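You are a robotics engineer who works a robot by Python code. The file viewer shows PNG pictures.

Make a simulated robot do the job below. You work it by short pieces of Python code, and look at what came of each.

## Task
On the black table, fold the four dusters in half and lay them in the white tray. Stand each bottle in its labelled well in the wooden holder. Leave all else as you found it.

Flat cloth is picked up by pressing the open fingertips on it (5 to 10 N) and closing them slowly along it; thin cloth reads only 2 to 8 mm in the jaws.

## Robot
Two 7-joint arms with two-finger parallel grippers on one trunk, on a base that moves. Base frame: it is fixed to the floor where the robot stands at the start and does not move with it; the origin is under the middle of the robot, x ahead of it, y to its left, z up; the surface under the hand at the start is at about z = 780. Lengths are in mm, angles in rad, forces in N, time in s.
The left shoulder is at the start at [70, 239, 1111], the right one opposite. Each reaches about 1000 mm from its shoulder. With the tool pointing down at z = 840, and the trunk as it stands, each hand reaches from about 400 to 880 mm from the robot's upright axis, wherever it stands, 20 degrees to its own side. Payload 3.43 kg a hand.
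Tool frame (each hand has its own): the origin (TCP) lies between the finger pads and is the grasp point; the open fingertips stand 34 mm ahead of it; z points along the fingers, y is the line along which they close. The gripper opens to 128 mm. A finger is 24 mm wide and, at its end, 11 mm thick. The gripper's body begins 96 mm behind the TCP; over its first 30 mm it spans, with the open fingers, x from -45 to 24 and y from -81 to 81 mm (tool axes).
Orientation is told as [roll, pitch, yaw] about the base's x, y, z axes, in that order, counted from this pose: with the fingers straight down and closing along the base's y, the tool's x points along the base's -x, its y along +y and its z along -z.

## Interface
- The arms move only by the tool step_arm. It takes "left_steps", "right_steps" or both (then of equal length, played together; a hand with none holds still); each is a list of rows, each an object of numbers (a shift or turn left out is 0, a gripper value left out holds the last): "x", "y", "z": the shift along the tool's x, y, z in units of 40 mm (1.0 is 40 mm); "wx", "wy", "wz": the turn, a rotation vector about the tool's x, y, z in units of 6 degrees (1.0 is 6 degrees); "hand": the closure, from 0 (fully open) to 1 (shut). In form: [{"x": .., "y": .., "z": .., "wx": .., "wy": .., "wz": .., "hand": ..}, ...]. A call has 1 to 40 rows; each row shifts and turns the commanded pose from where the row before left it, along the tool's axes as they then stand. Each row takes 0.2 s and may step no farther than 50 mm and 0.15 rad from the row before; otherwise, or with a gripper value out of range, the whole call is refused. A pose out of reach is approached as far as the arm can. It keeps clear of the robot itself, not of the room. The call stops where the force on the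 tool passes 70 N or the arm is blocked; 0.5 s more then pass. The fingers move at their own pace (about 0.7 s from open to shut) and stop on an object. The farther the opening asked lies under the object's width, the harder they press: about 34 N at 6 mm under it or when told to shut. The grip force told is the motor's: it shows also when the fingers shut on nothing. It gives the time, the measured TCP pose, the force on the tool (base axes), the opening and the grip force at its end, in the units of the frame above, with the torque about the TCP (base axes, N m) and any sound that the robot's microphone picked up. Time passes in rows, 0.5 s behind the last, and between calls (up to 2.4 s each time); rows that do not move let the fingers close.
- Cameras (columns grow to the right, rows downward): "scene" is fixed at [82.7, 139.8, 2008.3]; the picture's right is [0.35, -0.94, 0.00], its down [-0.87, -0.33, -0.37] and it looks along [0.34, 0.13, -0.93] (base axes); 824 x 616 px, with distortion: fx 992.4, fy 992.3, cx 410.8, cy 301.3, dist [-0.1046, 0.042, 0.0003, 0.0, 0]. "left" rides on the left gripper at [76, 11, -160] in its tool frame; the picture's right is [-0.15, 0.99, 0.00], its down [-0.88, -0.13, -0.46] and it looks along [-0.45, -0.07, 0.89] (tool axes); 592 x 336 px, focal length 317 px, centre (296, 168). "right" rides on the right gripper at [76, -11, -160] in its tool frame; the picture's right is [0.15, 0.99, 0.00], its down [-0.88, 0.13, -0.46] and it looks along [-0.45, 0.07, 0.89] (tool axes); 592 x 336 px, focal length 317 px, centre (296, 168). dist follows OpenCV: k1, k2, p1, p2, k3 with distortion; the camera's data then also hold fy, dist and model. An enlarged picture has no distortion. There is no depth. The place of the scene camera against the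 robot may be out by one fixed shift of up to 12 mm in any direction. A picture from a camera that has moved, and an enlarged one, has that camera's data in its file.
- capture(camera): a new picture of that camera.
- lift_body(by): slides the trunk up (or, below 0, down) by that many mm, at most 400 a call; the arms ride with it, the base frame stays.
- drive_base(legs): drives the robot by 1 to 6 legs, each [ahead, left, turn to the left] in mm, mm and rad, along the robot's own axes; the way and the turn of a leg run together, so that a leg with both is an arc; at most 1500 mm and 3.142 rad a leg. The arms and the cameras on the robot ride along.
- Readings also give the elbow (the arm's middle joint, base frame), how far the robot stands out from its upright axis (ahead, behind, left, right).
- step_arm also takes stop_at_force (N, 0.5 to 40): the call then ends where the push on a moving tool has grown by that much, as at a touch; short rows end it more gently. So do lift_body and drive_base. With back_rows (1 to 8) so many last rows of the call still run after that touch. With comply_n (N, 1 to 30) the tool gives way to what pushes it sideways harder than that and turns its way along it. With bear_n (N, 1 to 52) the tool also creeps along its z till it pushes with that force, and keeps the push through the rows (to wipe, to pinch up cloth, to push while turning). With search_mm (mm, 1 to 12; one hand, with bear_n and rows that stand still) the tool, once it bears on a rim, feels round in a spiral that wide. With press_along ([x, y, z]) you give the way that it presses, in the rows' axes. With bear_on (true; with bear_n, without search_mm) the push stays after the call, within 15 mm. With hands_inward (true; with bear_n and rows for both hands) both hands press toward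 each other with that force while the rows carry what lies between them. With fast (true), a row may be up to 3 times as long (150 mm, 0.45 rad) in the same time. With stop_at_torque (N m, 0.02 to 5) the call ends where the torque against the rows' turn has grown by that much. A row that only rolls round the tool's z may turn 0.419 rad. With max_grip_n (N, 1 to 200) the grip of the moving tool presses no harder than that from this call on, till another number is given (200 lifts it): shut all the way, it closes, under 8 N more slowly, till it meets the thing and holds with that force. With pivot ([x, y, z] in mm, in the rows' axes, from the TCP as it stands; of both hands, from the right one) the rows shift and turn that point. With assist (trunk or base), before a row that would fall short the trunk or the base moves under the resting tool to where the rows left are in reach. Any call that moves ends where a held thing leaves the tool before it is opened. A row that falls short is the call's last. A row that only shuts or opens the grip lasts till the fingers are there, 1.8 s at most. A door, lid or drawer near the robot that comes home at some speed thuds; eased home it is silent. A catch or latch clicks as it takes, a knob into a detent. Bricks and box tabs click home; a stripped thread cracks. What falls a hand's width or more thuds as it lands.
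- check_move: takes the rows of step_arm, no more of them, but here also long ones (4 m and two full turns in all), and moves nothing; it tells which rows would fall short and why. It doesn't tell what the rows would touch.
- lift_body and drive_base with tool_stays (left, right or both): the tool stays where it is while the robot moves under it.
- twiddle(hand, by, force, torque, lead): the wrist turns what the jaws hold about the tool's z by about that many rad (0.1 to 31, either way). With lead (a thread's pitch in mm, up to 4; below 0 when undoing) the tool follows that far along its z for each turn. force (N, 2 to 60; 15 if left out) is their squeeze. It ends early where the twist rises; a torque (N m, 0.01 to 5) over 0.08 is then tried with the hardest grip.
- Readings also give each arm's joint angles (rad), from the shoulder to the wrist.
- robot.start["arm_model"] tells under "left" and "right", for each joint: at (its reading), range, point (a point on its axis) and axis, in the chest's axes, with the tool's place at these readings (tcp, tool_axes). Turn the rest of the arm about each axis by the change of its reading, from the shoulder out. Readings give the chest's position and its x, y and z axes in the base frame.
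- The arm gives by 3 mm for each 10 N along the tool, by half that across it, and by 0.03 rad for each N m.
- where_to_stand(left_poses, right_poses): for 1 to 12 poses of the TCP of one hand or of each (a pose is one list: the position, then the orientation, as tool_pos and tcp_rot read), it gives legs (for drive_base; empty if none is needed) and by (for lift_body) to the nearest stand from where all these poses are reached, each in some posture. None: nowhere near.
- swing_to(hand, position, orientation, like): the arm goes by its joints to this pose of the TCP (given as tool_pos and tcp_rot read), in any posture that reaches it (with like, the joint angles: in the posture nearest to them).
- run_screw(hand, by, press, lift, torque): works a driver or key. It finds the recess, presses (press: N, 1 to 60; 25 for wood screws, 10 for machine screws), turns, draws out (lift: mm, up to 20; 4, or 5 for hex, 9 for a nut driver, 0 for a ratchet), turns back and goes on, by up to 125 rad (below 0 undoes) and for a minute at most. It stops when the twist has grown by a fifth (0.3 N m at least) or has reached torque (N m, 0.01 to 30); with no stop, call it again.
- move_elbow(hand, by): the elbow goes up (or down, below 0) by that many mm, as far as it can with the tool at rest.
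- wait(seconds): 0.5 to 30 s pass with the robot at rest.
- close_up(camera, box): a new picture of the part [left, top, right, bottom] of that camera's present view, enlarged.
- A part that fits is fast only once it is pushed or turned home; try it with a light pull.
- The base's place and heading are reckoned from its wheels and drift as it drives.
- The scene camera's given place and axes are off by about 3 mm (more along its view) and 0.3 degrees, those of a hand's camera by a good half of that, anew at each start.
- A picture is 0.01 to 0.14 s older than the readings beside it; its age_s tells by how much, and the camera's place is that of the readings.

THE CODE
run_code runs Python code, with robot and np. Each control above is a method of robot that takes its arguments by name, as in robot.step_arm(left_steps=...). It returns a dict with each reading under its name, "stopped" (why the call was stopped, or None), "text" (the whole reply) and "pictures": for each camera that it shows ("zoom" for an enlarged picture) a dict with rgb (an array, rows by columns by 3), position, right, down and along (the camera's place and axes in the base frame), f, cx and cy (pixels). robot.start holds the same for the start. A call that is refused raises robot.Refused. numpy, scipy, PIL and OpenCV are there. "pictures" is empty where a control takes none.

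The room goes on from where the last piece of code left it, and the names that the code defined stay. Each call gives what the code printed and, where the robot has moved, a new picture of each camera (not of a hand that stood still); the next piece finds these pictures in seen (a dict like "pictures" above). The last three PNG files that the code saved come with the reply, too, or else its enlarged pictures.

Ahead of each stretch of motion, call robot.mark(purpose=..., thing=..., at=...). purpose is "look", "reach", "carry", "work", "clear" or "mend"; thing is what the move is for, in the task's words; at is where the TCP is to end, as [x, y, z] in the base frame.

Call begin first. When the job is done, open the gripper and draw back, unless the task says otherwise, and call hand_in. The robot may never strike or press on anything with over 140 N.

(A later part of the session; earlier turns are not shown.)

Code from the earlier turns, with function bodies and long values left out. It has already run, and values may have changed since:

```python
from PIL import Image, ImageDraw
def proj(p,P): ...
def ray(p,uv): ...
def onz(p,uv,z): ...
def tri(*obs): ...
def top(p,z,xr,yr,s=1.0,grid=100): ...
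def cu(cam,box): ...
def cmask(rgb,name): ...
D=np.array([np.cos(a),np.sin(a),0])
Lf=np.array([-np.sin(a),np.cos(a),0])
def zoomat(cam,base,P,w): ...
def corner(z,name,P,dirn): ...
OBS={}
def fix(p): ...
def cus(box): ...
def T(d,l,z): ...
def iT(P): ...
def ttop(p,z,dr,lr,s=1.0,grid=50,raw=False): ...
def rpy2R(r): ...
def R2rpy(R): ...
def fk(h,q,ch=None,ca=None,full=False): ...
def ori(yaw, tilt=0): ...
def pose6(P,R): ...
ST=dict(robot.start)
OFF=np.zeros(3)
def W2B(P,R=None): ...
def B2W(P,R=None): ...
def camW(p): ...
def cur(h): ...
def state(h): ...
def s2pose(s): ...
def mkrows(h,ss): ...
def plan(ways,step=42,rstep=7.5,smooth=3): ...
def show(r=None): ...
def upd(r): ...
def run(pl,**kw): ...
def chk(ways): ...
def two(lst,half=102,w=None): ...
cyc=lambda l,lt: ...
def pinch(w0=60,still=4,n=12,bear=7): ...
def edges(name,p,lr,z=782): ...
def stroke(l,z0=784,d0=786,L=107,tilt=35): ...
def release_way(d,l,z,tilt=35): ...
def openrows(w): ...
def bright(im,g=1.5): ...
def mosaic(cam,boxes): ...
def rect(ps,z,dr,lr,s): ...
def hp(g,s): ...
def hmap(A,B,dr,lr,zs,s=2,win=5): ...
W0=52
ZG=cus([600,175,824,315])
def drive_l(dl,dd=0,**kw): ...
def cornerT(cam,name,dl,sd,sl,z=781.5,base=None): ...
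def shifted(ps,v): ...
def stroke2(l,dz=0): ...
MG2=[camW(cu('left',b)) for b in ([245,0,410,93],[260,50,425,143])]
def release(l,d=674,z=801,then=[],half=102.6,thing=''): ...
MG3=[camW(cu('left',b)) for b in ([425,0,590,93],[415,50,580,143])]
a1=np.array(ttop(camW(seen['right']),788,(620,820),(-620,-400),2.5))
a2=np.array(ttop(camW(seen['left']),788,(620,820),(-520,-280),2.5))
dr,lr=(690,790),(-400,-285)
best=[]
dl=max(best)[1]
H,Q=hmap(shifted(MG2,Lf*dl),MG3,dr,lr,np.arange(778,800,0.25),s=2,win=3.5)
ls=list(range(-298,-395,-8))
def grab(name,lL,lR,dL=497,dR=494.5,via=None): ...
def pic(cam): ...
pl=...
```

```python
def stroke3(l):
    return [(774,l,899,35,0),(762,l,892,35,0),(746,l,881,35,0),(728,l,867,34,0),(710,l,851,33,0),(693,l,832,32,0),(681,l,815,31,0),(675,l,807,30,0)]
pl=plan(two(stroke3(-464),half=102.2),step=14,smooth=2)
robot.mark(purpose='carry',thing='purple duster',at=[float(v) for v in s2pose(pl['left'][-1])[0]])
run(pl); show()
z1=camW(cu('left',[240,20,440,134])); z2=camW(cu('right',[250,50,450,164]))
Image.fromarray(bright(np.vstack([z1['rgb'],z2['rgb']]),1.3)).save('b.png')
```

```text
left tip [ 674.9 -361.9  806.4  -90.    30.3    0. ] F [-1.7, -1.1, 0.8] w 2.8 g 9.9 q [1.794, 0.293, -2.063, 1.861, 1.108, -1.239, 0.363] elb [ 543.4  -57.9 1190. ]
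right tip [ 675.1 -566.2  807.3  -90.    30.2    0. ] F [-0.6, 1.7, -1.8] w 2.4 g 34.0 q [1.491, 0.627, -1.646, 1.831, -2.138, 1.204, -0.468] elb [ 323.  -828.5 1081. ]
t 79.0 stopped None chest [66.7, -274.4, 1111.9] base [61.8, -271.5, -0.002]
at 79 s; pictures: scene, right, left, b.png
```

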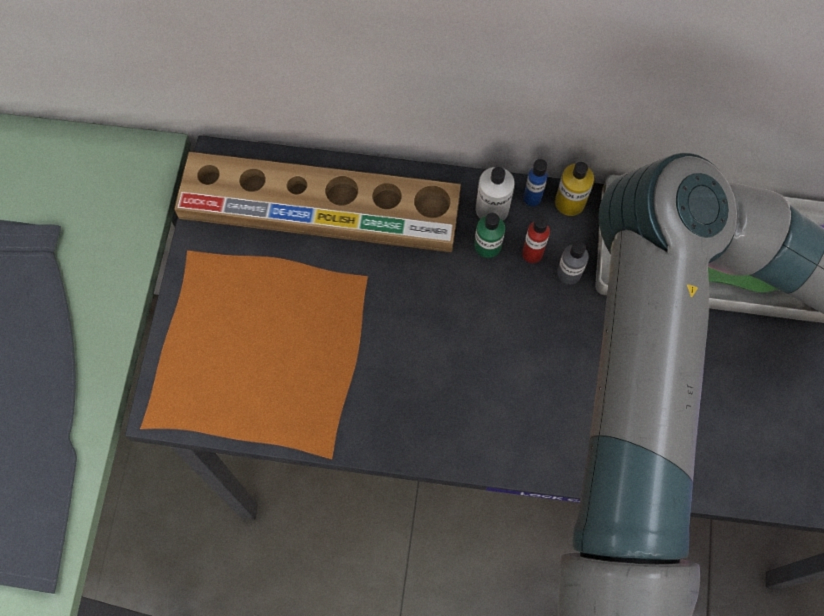

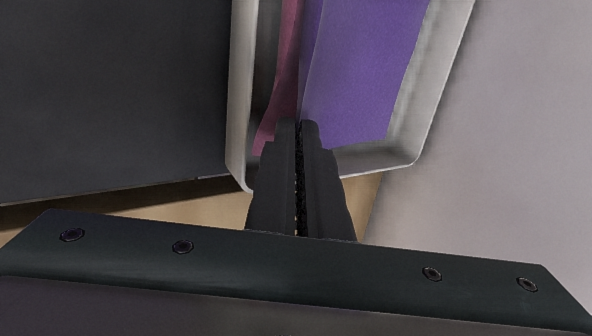

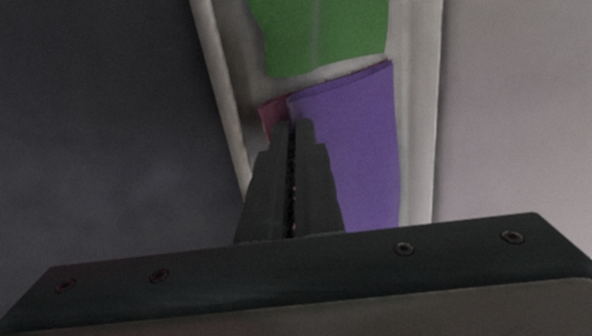

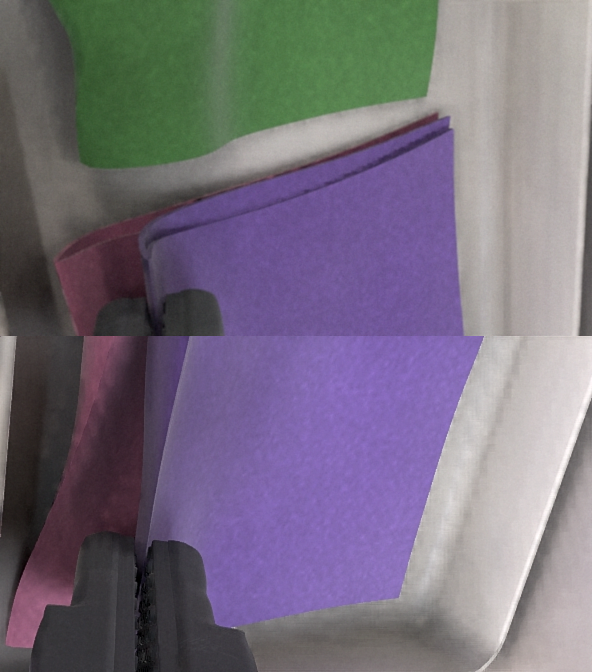

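```python
release(-464,d=675,z=807,then=[(600,-462,888,15,40),(540,-460,885,0,52)],thing='purple duster',half=102); show()
a1=np.array(ttop(pic('right'),795,(620,820),(-620,-400),2.5)); a2=np.array(ttop(pic('left'),795,(620,820),(-520,-280),2.5))
Image.fromarray(np.hstack([a2,a1])).save('a.png')
```

```text
left tip [ 539.8 -357.4  886.3  -90.2   -0.3   52. ] F [0.7, -0.6, 0.3] w 52.8 g 0.1 q [1.885, 0.367, -1.848, 1.874, 1.808, -1.33, 0.084] elb [ 532.   -26.7 1230. ]
right tip [ 539.9 -561.6  885.7  -89.9   -0.2   52. ] F [0.6, -0.1, -0.8] w 50.2 g 0.1 q [1.682, 0.625, -1.599, 1.836, -1.473, 1.58, -0.581] elb [ 323.3 -827.4 1151. ]
t 82.1 stopped None chest [66.5, -274.2, 1111.3] base [61.8, -271.6, -0.002]
at 82 s; pictures: scene, right, left, a.png
```

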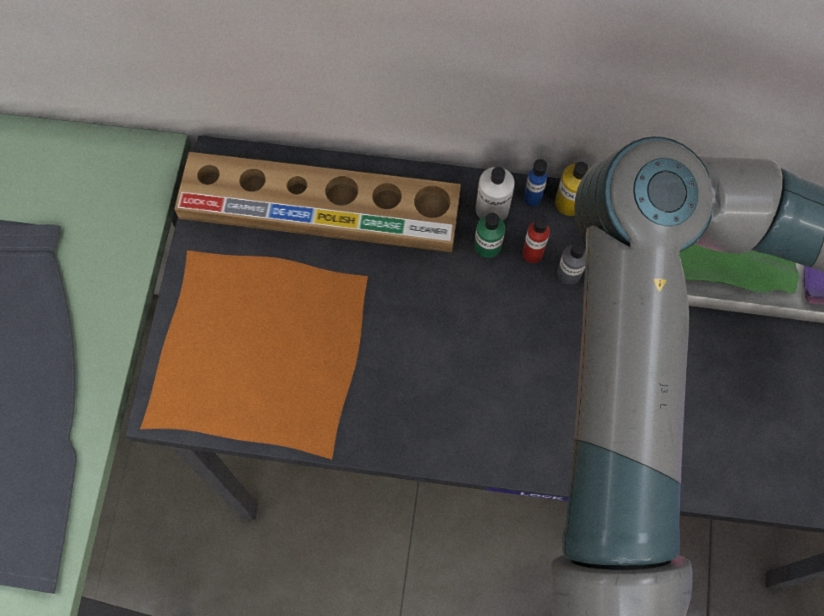

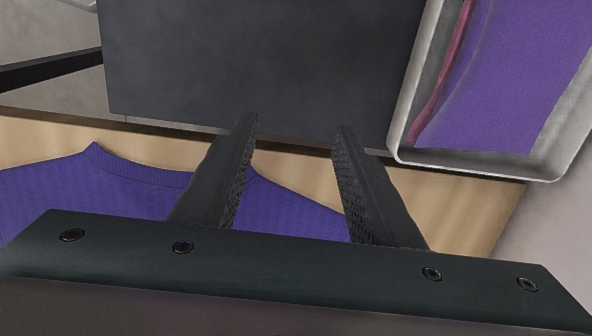

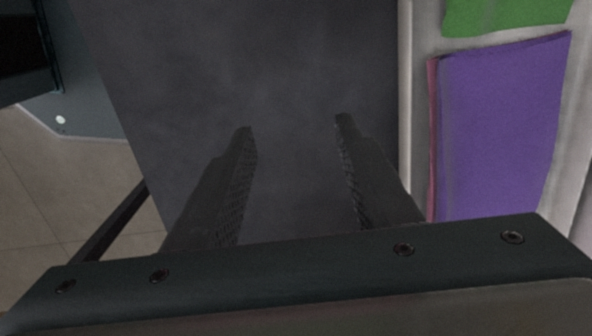

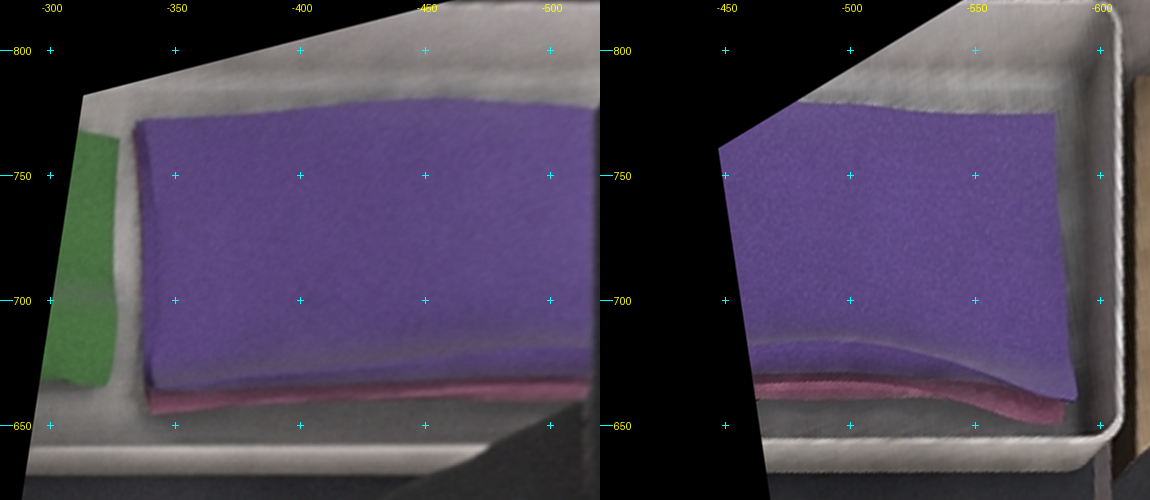

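```python
ML=mosaic('left',[[410,150,530,218],[480,150,590,212],[410,110,530,178]])
MR=mosaic('right',[[440,0,550,62],[425,40,535,102],[490,0,592,58],[400,90,510,152]])
dr,lr=(645,790),(-520,-440)
H,Q=hmap(ML,MR,dr,lr,np.arange(782,830,0.5),s=2,win=2.5)
ls=list(range(-460,-505,-7)); print('   ',[f'{l:5d}' for l in ls])
for d in list(range(760,700,-20))+list(range(700,650,-4)): print(d,[f"{H[(790-d)*2,(-440-l)*2]:.1f}" if Q[(790-d)*2,(-440-l)*2]>0.4 else '   - ' for l in ls])
Image.fromarray(bright(np.vstack([MR[0]['rgb'],MR[1]['rgb'],MR[3]['rgb']]),1.4)).save('a.png')
z=cu('left',[410,40,510,97]); Image.fromarray(bright(z['rgb'],1.5)).save('b.png')
```

```text
[' -460', ' -467', ' -474', ' -481', ' -488', ' -495', ' -502']
760 ['   - ', '793.0', '793.0', '793.0', '793.0', '   - ', '   - ']
740 ['791.0', '790.5', '790.5', '791.0', '791.0', '790.5', '   - ']
720 ['790.5', '790.5', '790.5', '790.5', '790.5', '790.5', '   - ']
700 ['790.5', '790.5', '790.5', '790.5', '791.0', '791.0', '782.5']
696 ['791.5', '791.0', '791.5', '791.0', '791.0', '791.5', '806.5']
692 ['   - ', '   - ', '802.0', '793.5', '798.0', '792.5', '798.0']
688 ['801.0', '804.5', '801.5', '804.5', '814.5', '803.5', '798.5']
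684 ['806.0', '803.0', '804.0', '805.5', '806.5', '807.0', '800.5']
680 ['806.5', '809.0', '809.0', '810.5', '812.0', '810.0', '806.0']
676 ['811.5', '813.5', '816.0', '815.0', '815.0', '812.0', '801.5']
672 ['   - ', '815.5', '818.5', '816.5', '817.5', '802.0', '803.0']
668 ['   - ', '820.0', '819.5', '808.5', '807.0', '803.5', '793.0']
664 ['   - ', '810.0', '810.5', '809.5', '809.0', '803.5', '796.5']
660 ['   - ', '811.0', '811.5', '810.5', '810.5', '793.0', '790.5']
656 ['   - ', '801.5', '801.5', '802.5', '799.5', '795.5', '789.5']
652 ['   - ', '792.5', '804.5', '804.5', '803.5', '790.5', '787.0']
at 82 s; pictures: a.png, b.png
```

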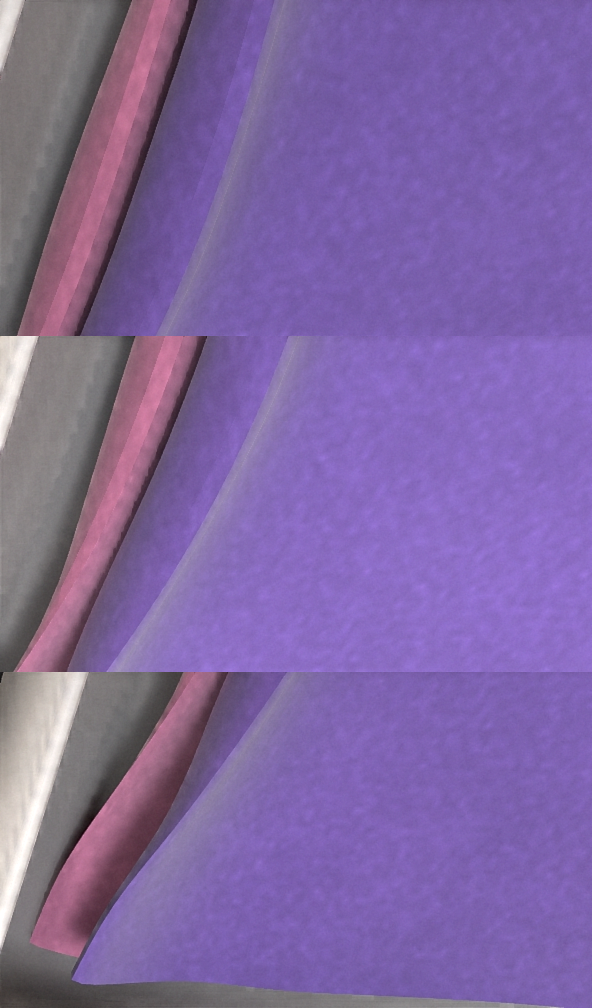

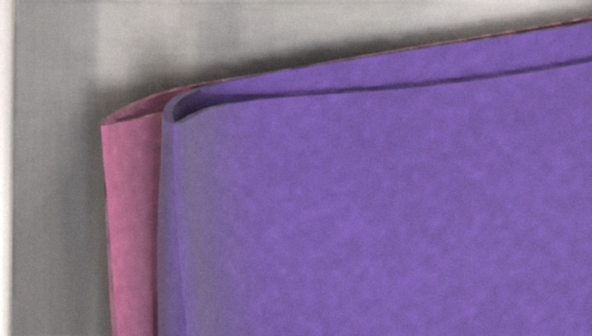

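```python
w={'left':[(688,-288,845,-90,0,0),(690,-288,815,-90,0,0),(688,-288,792,-90,0,0)],'right':[(670,-490,845,-90,0,0),(671,-490,818,-90,0,0),(661,-490,792,-90,0,0)]}
print(chk(w))
pl=plan(w,step=[35,15,7],smooth=3)
robot.mark(purpose='work',thing='folded dusters in the tray',at=[float(v) for v in s2pose(pl['right'][-1])[0]])
run(pl); show()
w={'left':[(686,-288,835,-90,0,0),(540,-270,880,-90,0,52)],'right':[(660,-490,840,-90,0,0),(540,-474,880,-90,0,52)]}
pl=plan(w,step=[18,38],smooth=3)
robot.mark(purpose='clear',thing='folded dusters in the tray',at=[float(v) for v in s2pose(pl['right'][-1])[0]])
run(pl); show()
a1=np.array(ttop(pic('right'),792,(620,820),(-620,-340),2.5)); a2=np.array(ttop(pic('left'),792,(620,820),(-440,-180),2.5))
Image.fromarray(np.hstack([a2,a1])).save('a.png')
```

```text
every row is in reach
left tip [ 689.  -286.6  791.9  -90.2    0.     0. ] F [-0.6, -0.9, 1.4] w 0.0 g 26.6 q [1.709, 0.447, -1.923, 1.497, 1.714, -1.293, -0.346] elb [ 543.3    5.6 1154. ]
right tip [ 660.8 -490.1  791.6  -90.    -0.1    0. ] F [0.5, -0.1, -0.2] w 0.0 g 26.1 q [1.541, 0.304, -1.646, 1.347, -1.585, 1.482, -0.745] elb [ 403.7 -715.3 1095. ]
t 85.8 stopped None chest [67.0, -273.4, 1110.2] base [61.8, -271.6, -0.002]
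left tip [ 539.5 -271.6  879.7  -89.7   -0.    52. ] F [0.6, 0.2, 0.1] w 52.0 g 0.0 q [1.906, 0.562, -1.887, 2.03, 1.768, -1.333, 0.054] elb [ 517.8   56.4 1226. ]
right tip [ 539.9 -475.1  879.7  -89.9   -0.1   52. ] F [1.0, 0.0, -0.7] w 52.0 g 0.1 q [1.682, 0.454, -1.607, 1.834, -1.477, 1.562, -0.415] elb [ 369.9 -770.2 1154. ]
t 89.3 stopped None chest [66.4, -273.5, 1110.4] base [61.8, -271.5, -0.002]
at 89 s; pictures: scene, right, left, a.png
```

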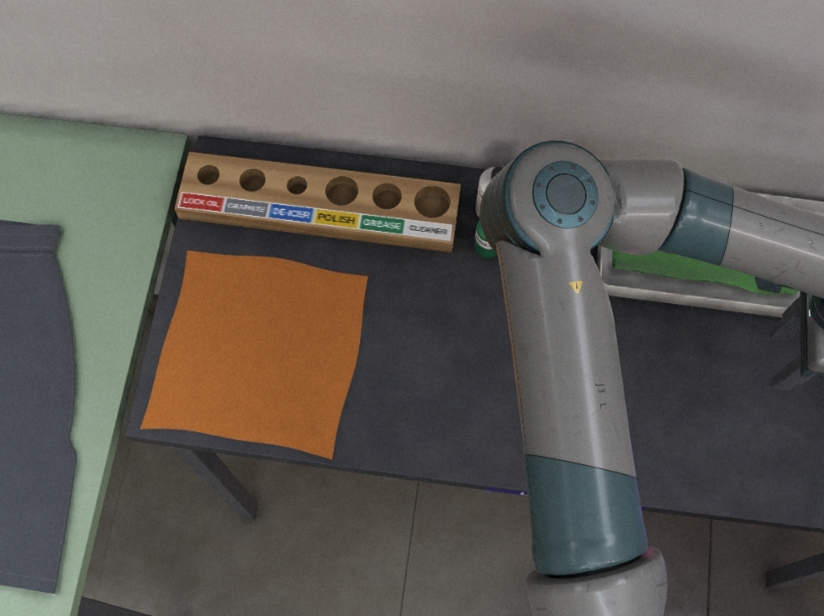

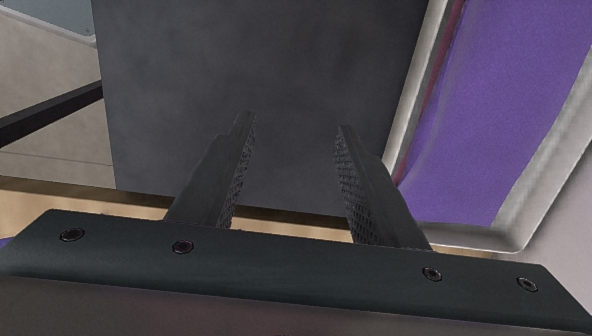

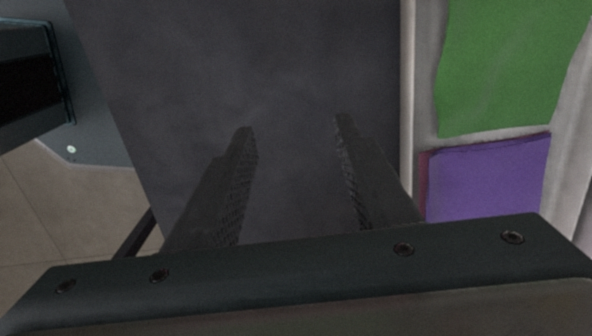

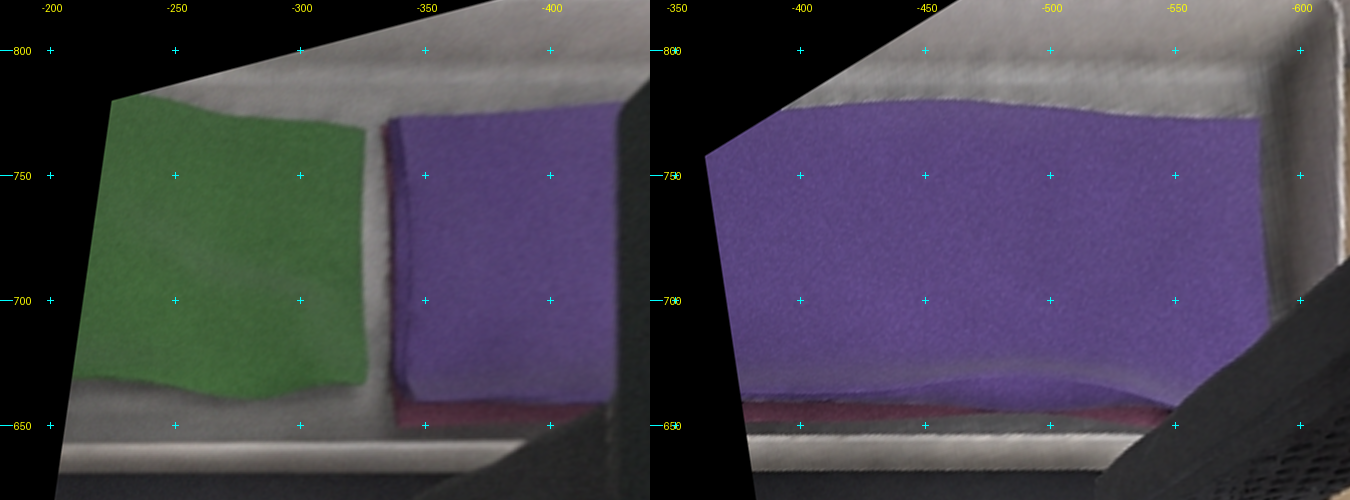

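```python
MG4=mosaic('left',[[425,0,592,95],[420,60,587,155]])
Image.fromarray(bright(np.vstack([m['rgb'] for m in MG4]),1.5)).save('a.png')
print(iT(B2W(np.array([*ST['robot x, y, heading'][:2],0]))))
for dl,dd in((400,0),(430,0),(460,0),(430,25)):
    c=[(d-dd,l-dl,z,t,w) for d,l,z,t,w in [(510,374,870,0,52),(496,374,782,0,52),(496,374,935,0,0),(530,-130,940,5,0),(630,-196,942,18,0),(786,-196,900,35,0),(675,-196,803,30,0),(540,-196,885,0,50)]]
    print(dl,dd,chk(two(c))[:300])
```

```text
[   2.1 -275.9    0. ]
400 0 every row is in reach
430 0 every row is in reach
460 0 every row is in reach
430 25 every row is in reach
at 89 s; pictures: scene, a.png
```

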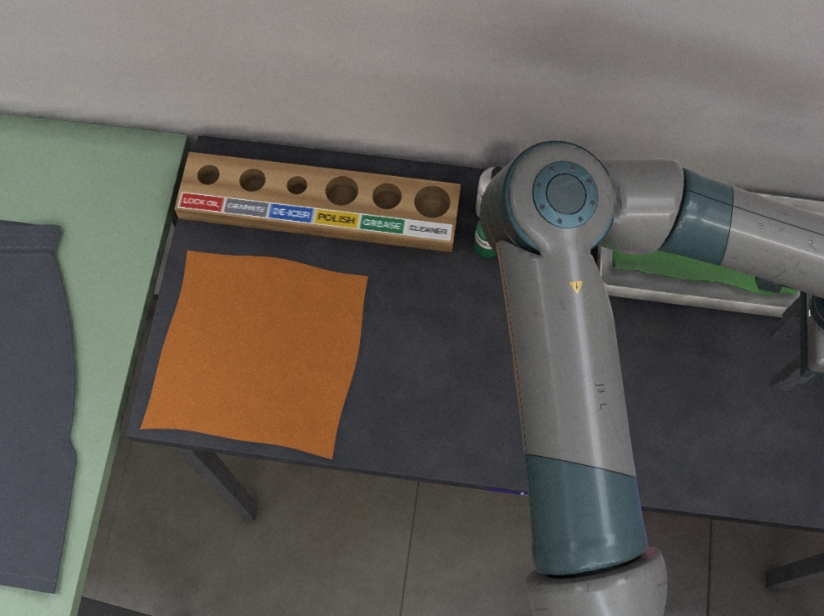

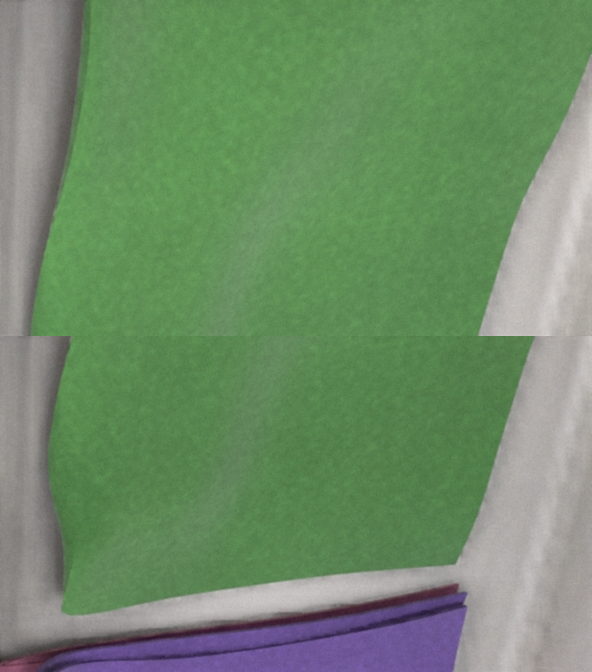

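```python
robot.mark(purpose='reach',thing='orange duster',at=[float(v) for v in s2pose((540,150,880,-90,0,0))[0]])
drive_l(420); show()
if not ST['stopped']:
    w={'left':[(500,475.5,850,-90,0,W0)],'right':[(497,271.5,850,-90,0,W0)]}
    c=chk(w); print(c)
    if 'every row' in c:
        pl=plan(w,step=42)
        robot.mark(purpose='reach',thing='orange duster',at=[float(v) for v in s2pose(pl['left'][-1])[0]])
        run(pl); show()
```

```text
left tip [540.3 143.5 880.4 -90.1  -0.   52. ] F [-0.3, -0.8, 0.7] w 52.0 g 0.0 q [1.906, 0.564, -1.885, 2.032, 1.766, -1.332, 0.054] elb [ 520.5  471.8 1226. ]
right tip [539.3 -59.7 879.8 -90.2  -0.1  52. ] F [0.4, -0.3, -0.1] w 52.0 g 0.0 q [1.682, 0.454, -1.606, 1.834, -1.477, 1.562, -0.415] elb [ 367.5 -354.6 1154. ]
t 92.3 stopped None chest [-24.2, 135.3, 1110.4] base [-33.1, 133.0, -0.005]
every row is in reach
left tip [499.9 475.4 849.4 -90.1   0.1  52. ] F [0.2, -0.3, 0.3] w 52.0 g 0.0 q [1.967, 1.443, -1.965, 2.276, 1.604, -1.534, -0.524] elb [ 298.1  747.  1132. ]
right tip [498.  271.5 850.2 -90.3   0.1  52. ] F [0.2, -0.7, -0.2] w 52.0 g 0.1 q [1.637, -0.255, -1.607, 1.492, -1.508, 1.522, -0.047] elb [ 442.  -67. 1137.]
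t 94.9 stopped None chest [-25.4, 137.8, 1110.7] base [-33.1, 132.9, -0.005]
at 95 s; pictures: scene, right, left
```

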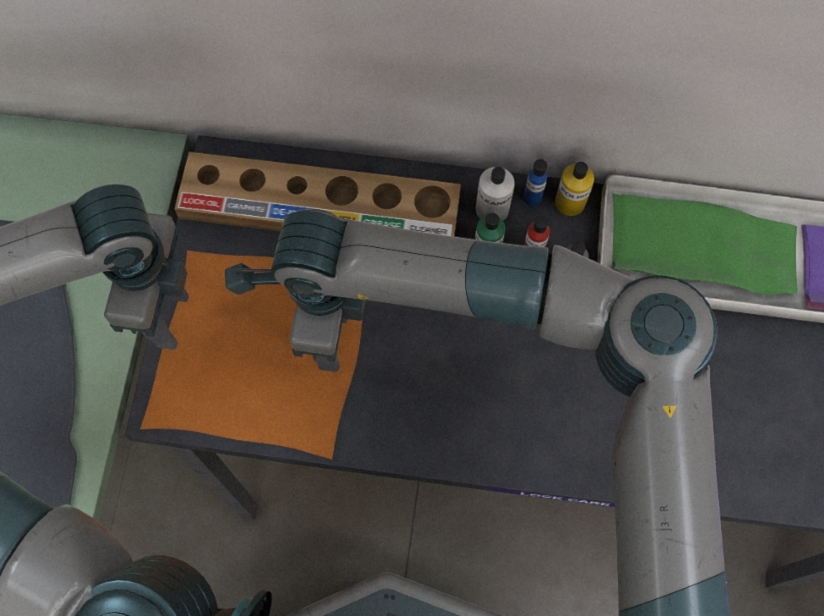

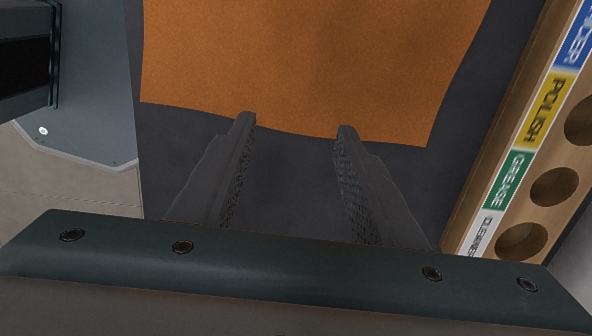

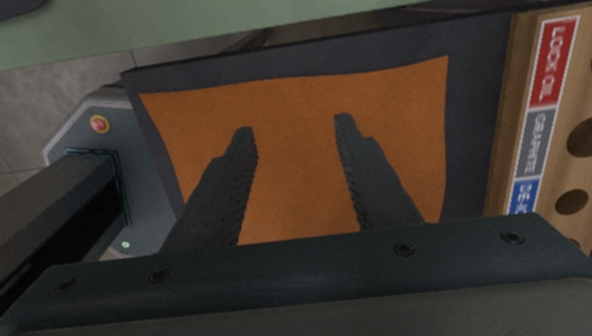

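```python
for cam,k,dl,sd,sl in(('left','FL',(620,498),1,1),('left','NL',(371,503),-1,1),('right','FR',(616.5,250),1,-1),('right','NR',(368,255),-1,-1)):
    print(k,cornerT(cam,'orange',dl,sd,sl),'scene',cornerT('scene','orange',dl,sd,sl) if k!='FR' else '')
for k in (('orange','FL'),('orange','FR')):
    print(k,[iT(onz(*OBS[k][c],781.5))[:2] for c in OBS[k] if c!='scene'])
WL=mosaic('left',[[490,0,592,110],[490,110,592,220]]); WR=mosaic('right',[[450,60,592,170],[450,160,592,270]])
Image.fromarray(np.vstack([m['rgb'] for m in WR])).save('a.png')
```

```text
FL [623.2 498.3] scene [621.2 498.5]
NL [371.9 505.6] scene [368.6 504.1]
FR [619.4 250.7] scene 
NR [368.1 257.4] scene [365.  255.2]
('orange', 'FL') [array([619.7, 498.4])]
('orange', 'FR') [array([616.3, 249.4]), array([615.9, 248. ])]
at 95 s; pictures: a.png
```

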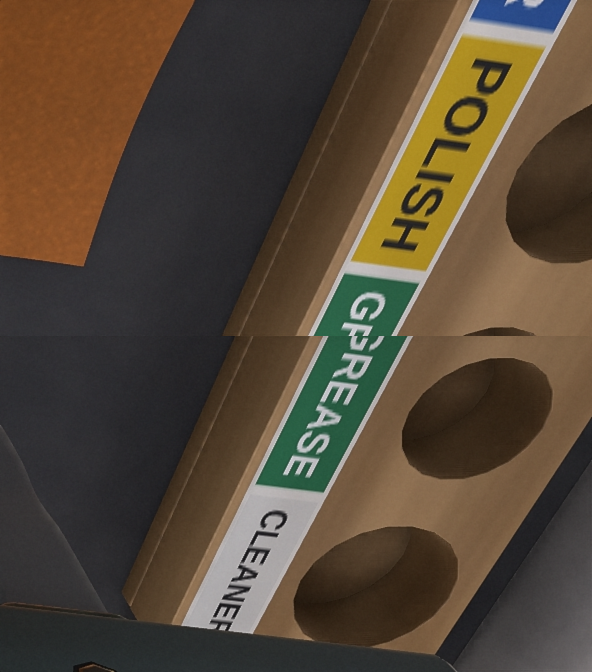

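```python
dv=D*3.3+Lf*1.2; OFF[:2]+=dv[:2]; WL=shifted(WL,-dv); WR=shifted(WR,-dv)
grab('orange',475.5,271.8,dL=495.8,dR=492.3)
```

```text
every row is in reach
left tip [495.  475.9 783.6 -90.1  -0.1  52. ] F [0.3, 0.0, 0.9] w 52.0 g 0.1 q [1.88, 1.424, -2.086, 2.267, 1.463, -1.388, -0.504] elb [ 305.7  744.2 1123. ]
right tip [491.8 272.5 782.6 -89.8   0.   52. ] F [0.1, 0.0, 0.2] w 52.0 g 0.0 q [1.545, -0.264, -1.698, 1.485, -1.59, 1.449, -0.049] elb [ 441.9  -62.9 1097. ]
t 96.3 stopped None chest [-25.3, 137.8, 1110.7] base [-33.1, 133.0, -0.005]
STOPPED stopped in row 14 (right hand): the held thing left the tool; the commanded pose is now the measured one
left tip [496.1 475.8 782.5 -89.8   0.1   0. ] F [-0.6, -1.3, 1.6] w 9.0 g 0.5 q [1.871, 1.429, -2.08, 2.264, 1.461, -1.381, -0.504] elb [ 304.7  744.5 1122. ]
right tip [491.5 272.5 781.9 -89.9  -0.2   0. ] F [0.5, -0.7, 1.3] w 7.6 g 0.5 q [1.543, -0.267, -1.698, 1.478, -1.587, 1.452, -0.051] elb [ 442.1  -61.9 1096. ]
t 101.1 stopped stopped in row 14 (right hand): the held thing left the tool; the commanded pose is now the measured one chest [-25.5, 137.5, 1110.5] base [-33.1, 132.9, -0.005]
at 101 s; pictures: scene, right, left
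```

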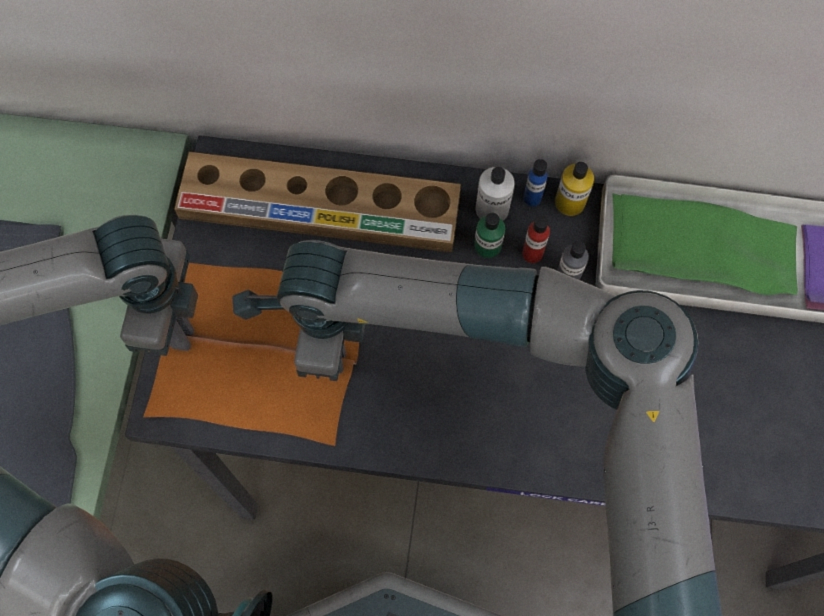

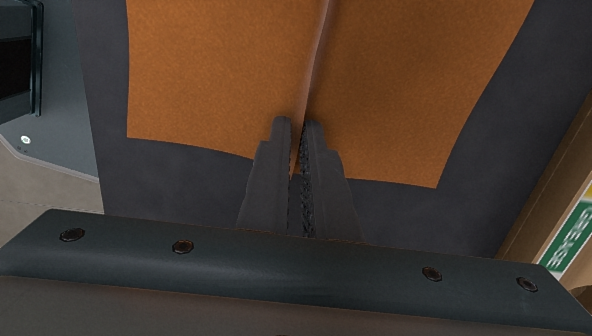

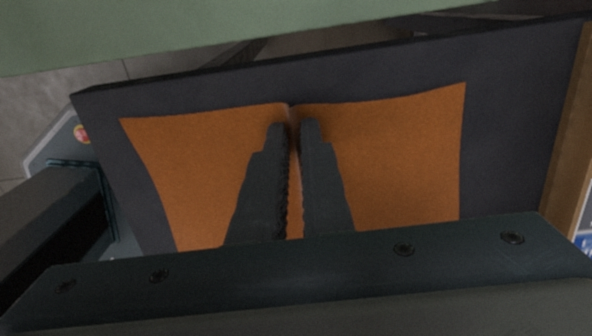

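```python
rows=[dict(hand=1.0)]*3
upd(robot.step_arm(left_steps=rows,right_steps=rows,bear_n=5)); show()
for cam,k,dl,sd,sl in(('left','FL',(602,498),1,1),('left','NL',(388,503),-1,1),('right','FR',(596,250),1,-1),('right','NR',(385,255),-1,-1)):
    seen[cam]=robot.capture(camera=cam)['pictures'][cam]
    print(k,cornerT(cam,'orange',dl,sd,sl))
zl=cu('left',[230,70,370,150]); zr=cu('right',[230,80,370,160]); zs=cus([130,260,380,450])
Image.fromarray(bright(np.vstack([zl['rgb'],zr['rgb']]),1.3)).save('b.png'); ttop(zs,782,(350,640),(220,530),2.5).save('a.png')
```

```text
left tip [496.4 475.8 782.3 -89.8   0.1   0. ] F [0.0, -1.5, 3.8] w 2.4 g 34.0 q [1.868, 1.428, -2.079, 2.26, 1.463, -1.379, -0.508] elb [ 304.7  744.5 1122. ]
right tip [491.6 272.3 781.8 -89.9  -0.3   0. ] F [-0.1, 0.9, 5.6] w 2.4 g 34.4 q [1.543, -0.267, -1.698, 1.477, -1.585, 1.45, -0.054] elb [ 442.1  -61.9 1095. ]
t 102.5 stopped None chest [-26.0, 137.4, 1110.8] base [-33.1, 133.0, -0.005]
FL [601.3 495.8]
NL [384.4 503.8]
FR [596.9 248.4]
NR [382.3 254.6]
at 103 s; pictures: scene, right, left, b.png, a.png
```

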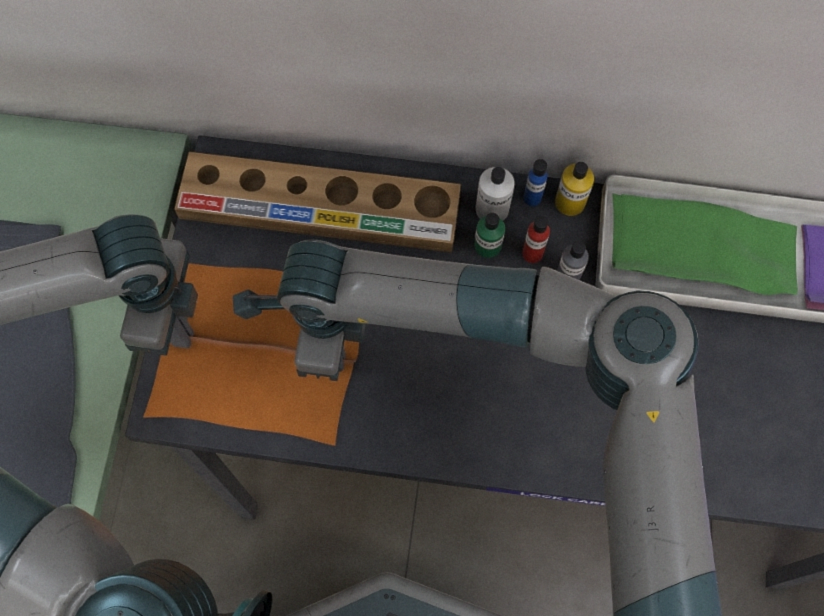

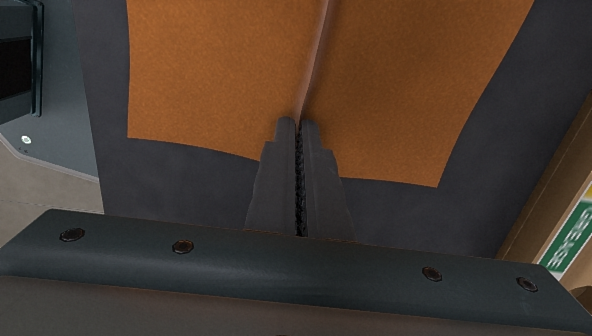

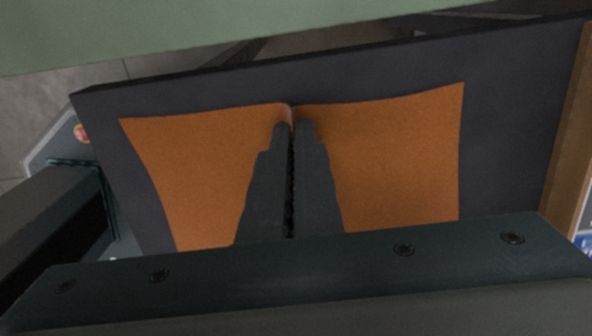

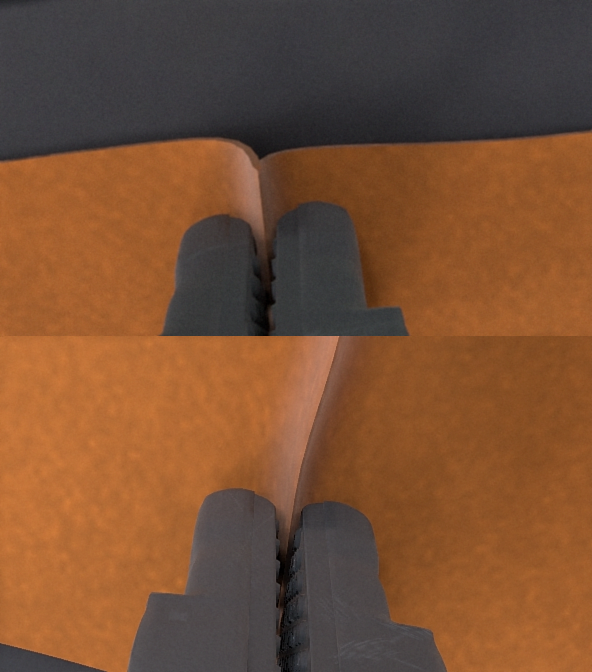

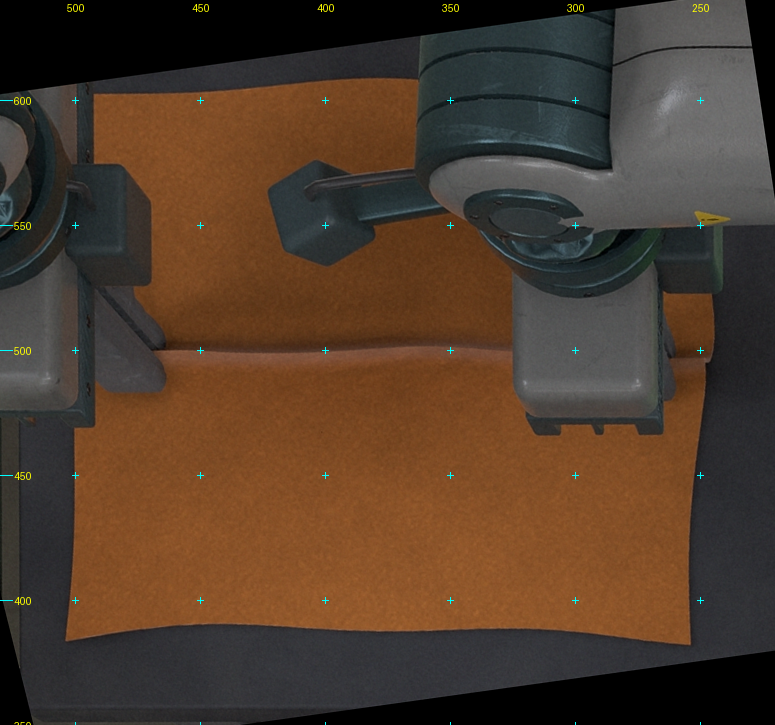

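```python
z=cus([690,195,824,300]); Image.fromarray(bright(z['rgb'],1.5)).save('a.png')
z2=cus([600,175,824,315]); 
a1=np.array(ttop(ZG,789,(640,810),(-360,-50),3)); a2=np.array(ttop(z2,789,(640,810),(-360,-50),3))
Image.fromarray(bright(np.vstack([a1,a2]),1.4)).save('b.png')
```

```text
at 103 s; pictures: a.png, b.png
```

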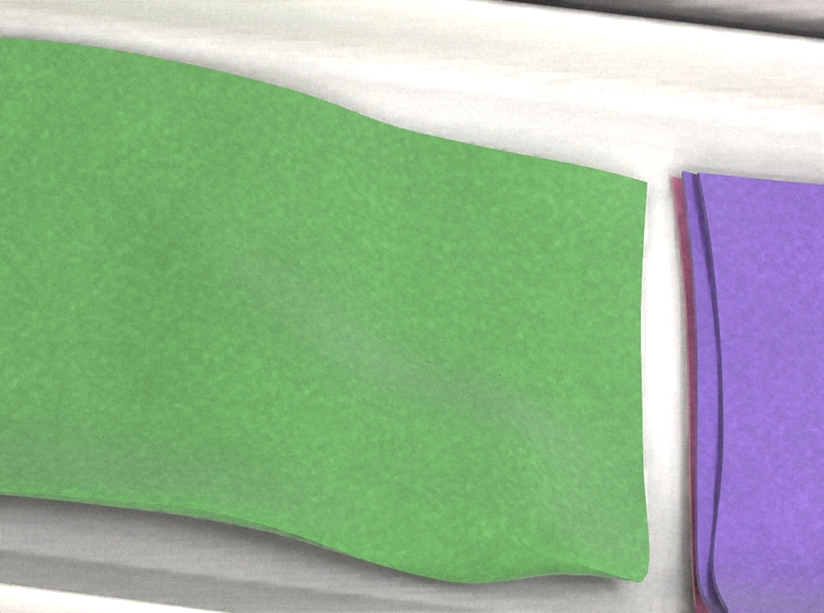

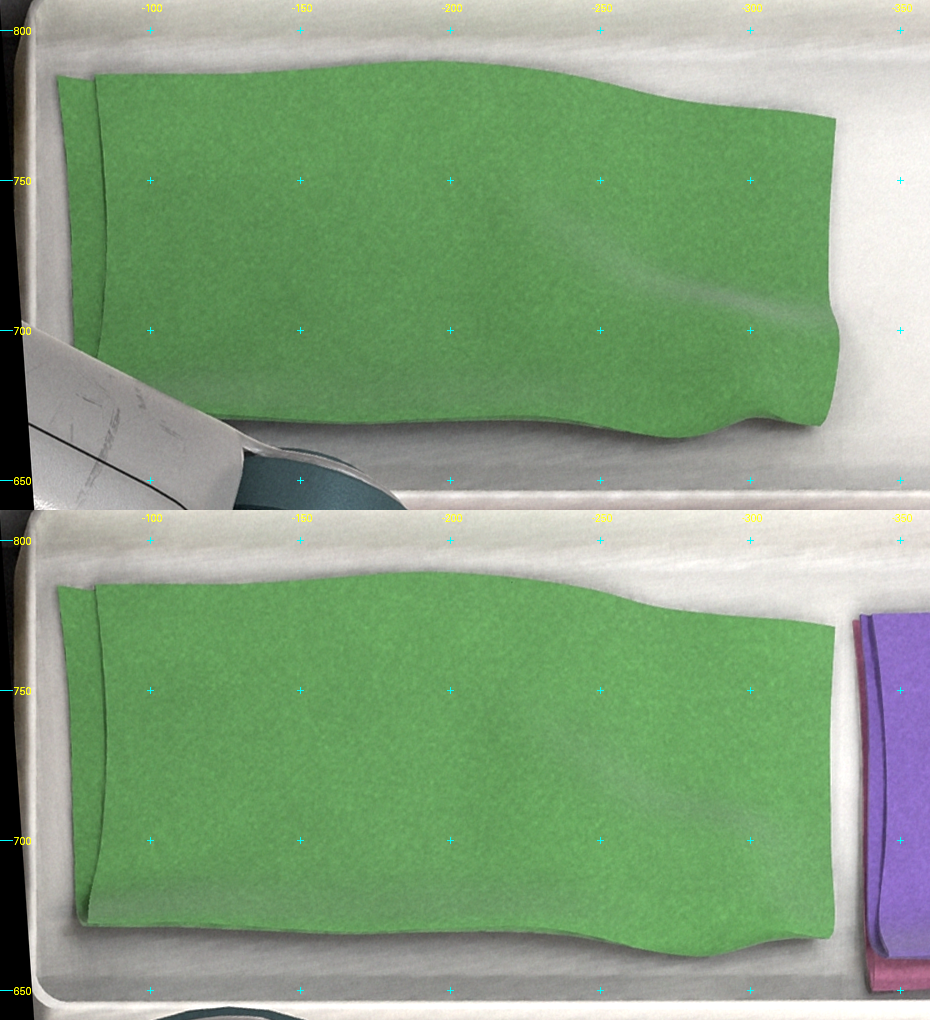

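```python
pl=plan({'left':[(496,475.8,935,-90,0,0)],'right':[(493,272,935,-90,0,0)]},step=18)
robot.mark(purpose='work',thing='orange duster',at=[float(v) for v in s2pose(pl['left'][-1])[0]])
run(pl); show()
if min(ST['left_gripper_width'],ST['right_gripper_width'])>1.5 and not ST['stopped']:
    w=two([(530,-130,942,5,0),(620,-198.5,946,18,0),(755,-198.5,928,35,0),(781,-198.5,908,35,0)],half=102.1)
    c=chk(w); print(c)
    if 'every row' in c:
        pl=plan(w,step=[36,28,28,15],smooth=4); print(len(pl['left']))
        robot.mark(purpose='carry',thing='orange duster',at=[float(v) for v in s2pose(pl['left'][-1])[0]])
        run(pl); show()
        z1=camW(cu('left',[170,40,350,142])); z2=camW(cu('right',[180,50,360,152]))
        Image.fromarray(bright(np.vstack([z1['rgb'],z2['rgb']]),1.3)).save('b.png')
```

```text
left tip [495.8 475.6 933.3 -89.8  -0.1   0. ] F [-0.7, -1.6, -0.1] w 2.4 g 34.3 q [2.068, 1.424, -1.815, 2.241, 1.78, -1.719, -0.517] elb [ 300.6  744.3 1149. ]
right tip [493.3 271.9 931.8 -89.9  -0.1   0. ] F [0.0, 0.7, -1.2] w 2.4 g 34.6 q [1.747, -0.255, -1.501, 1.464, -1.405, 1.609, -0.072] elb [ 436.2  -65.7 1185. ]
t 105.2 stopped None chest [-25.3, 137.7, 1110.7] base [-33.1, 133.0, -0.005]
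every row is in reach
30
left tip [779.4 -97.7 907.8 -90.1  35.2   0. ] F [-2.9, -1.7, 0.0] w 2.4 g 33.8 q [1.845, -0.049, -2.002, 1.183, 1.36, -1.208, -0.023] elb [ 514.8  212.8 1213. ]
right tip [ 779.9 -301.4  910.1  -90.1   35.3    0. ] F [-0.6, 0.9, -2.9] w 2.4 g 34.4 q [1.539, 0.668, -1.449, 1.379, -1.922, 1.122, -1.031] elb [ 308.6 -425.6 1103.9]
t 113.2 stopped None chest [-23.4, 133.1, 1110.5] base [-33.1, 133.0, -0.005]
at 113 s; pictures: scene, right, left, b.png
```

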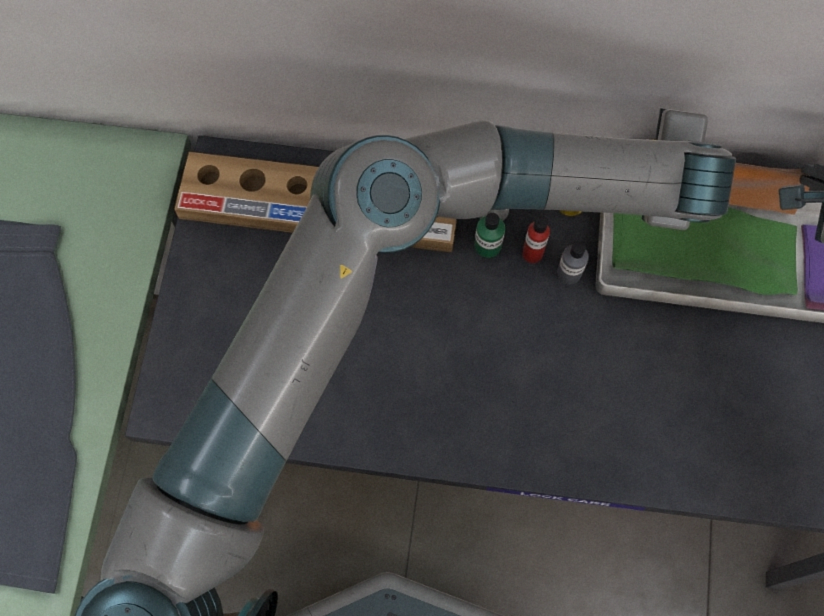

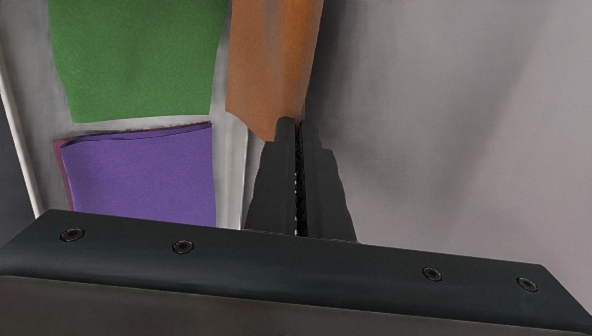

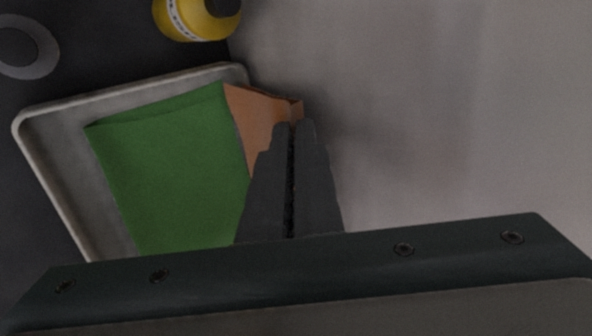

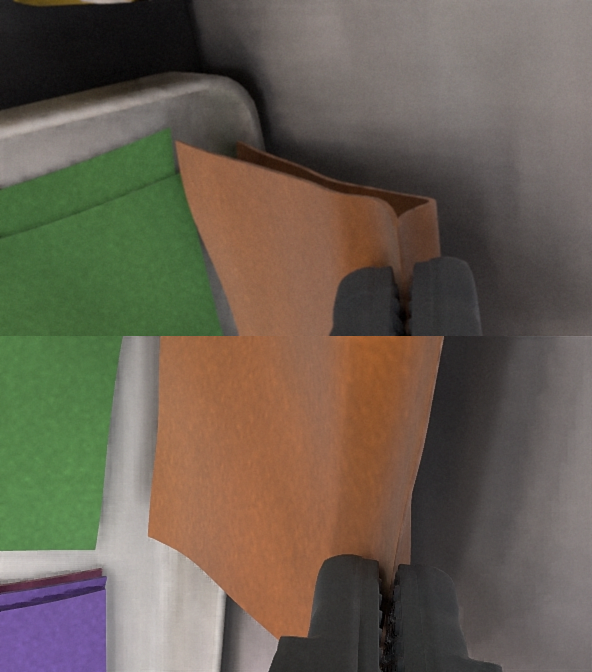

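```python
l=-198.5
pts=[(777,l,900,35,0),(763,l,892,35,0),(746,l,881,35,0),(728,l,867,35,0),(710,l,850,35,0),(693,l,830,35,0),(680,l,812,34,0),(673,l,803,33,0)]
pl=plan(two(pts,half=102.1),step=14,smooth=2)
robot.mark(purpose='carry',thing='orange duster',at=[float(v) for v in s2pose(pl['left'][-1])[0]])
run(pl); show()
z1=camW(cu('left',[240,20,440,134])); z2=camW(cu('right',[250,50,450,164]))
Image.fromarray(bright(np.vstack([z1['rgb'],z2['rgb']]),1.3)).save('b.png')
```

```text
left tip [673.1 -95.6 802.8 -90.1  33.2   0. ] F [-1.7, -1.9, 1.4] w 2.4 g 34.1 q [1.78, -0.056, -2.08, 1.508, 1.213, -1.204, 0.363] elb [ 520.2  209.6 1184. ]
right tip [ 672.7 -300.4  803.3  -90.1   32.9    0. ] F [-0.8, 2.0, -1.9] w 2.4 g 33.6 q [1.389, 0.867, -1.511, 1.74, -2.086, 1.065, -0.813] elb [ 236.8 -476.1 1058. ]
t 116.8 stopped None chest [-23.9, 132.7, 1110.5] base [-33.1, 133.0, -0.005]
at 117 s; pictures: scene, right, left, b.png
```

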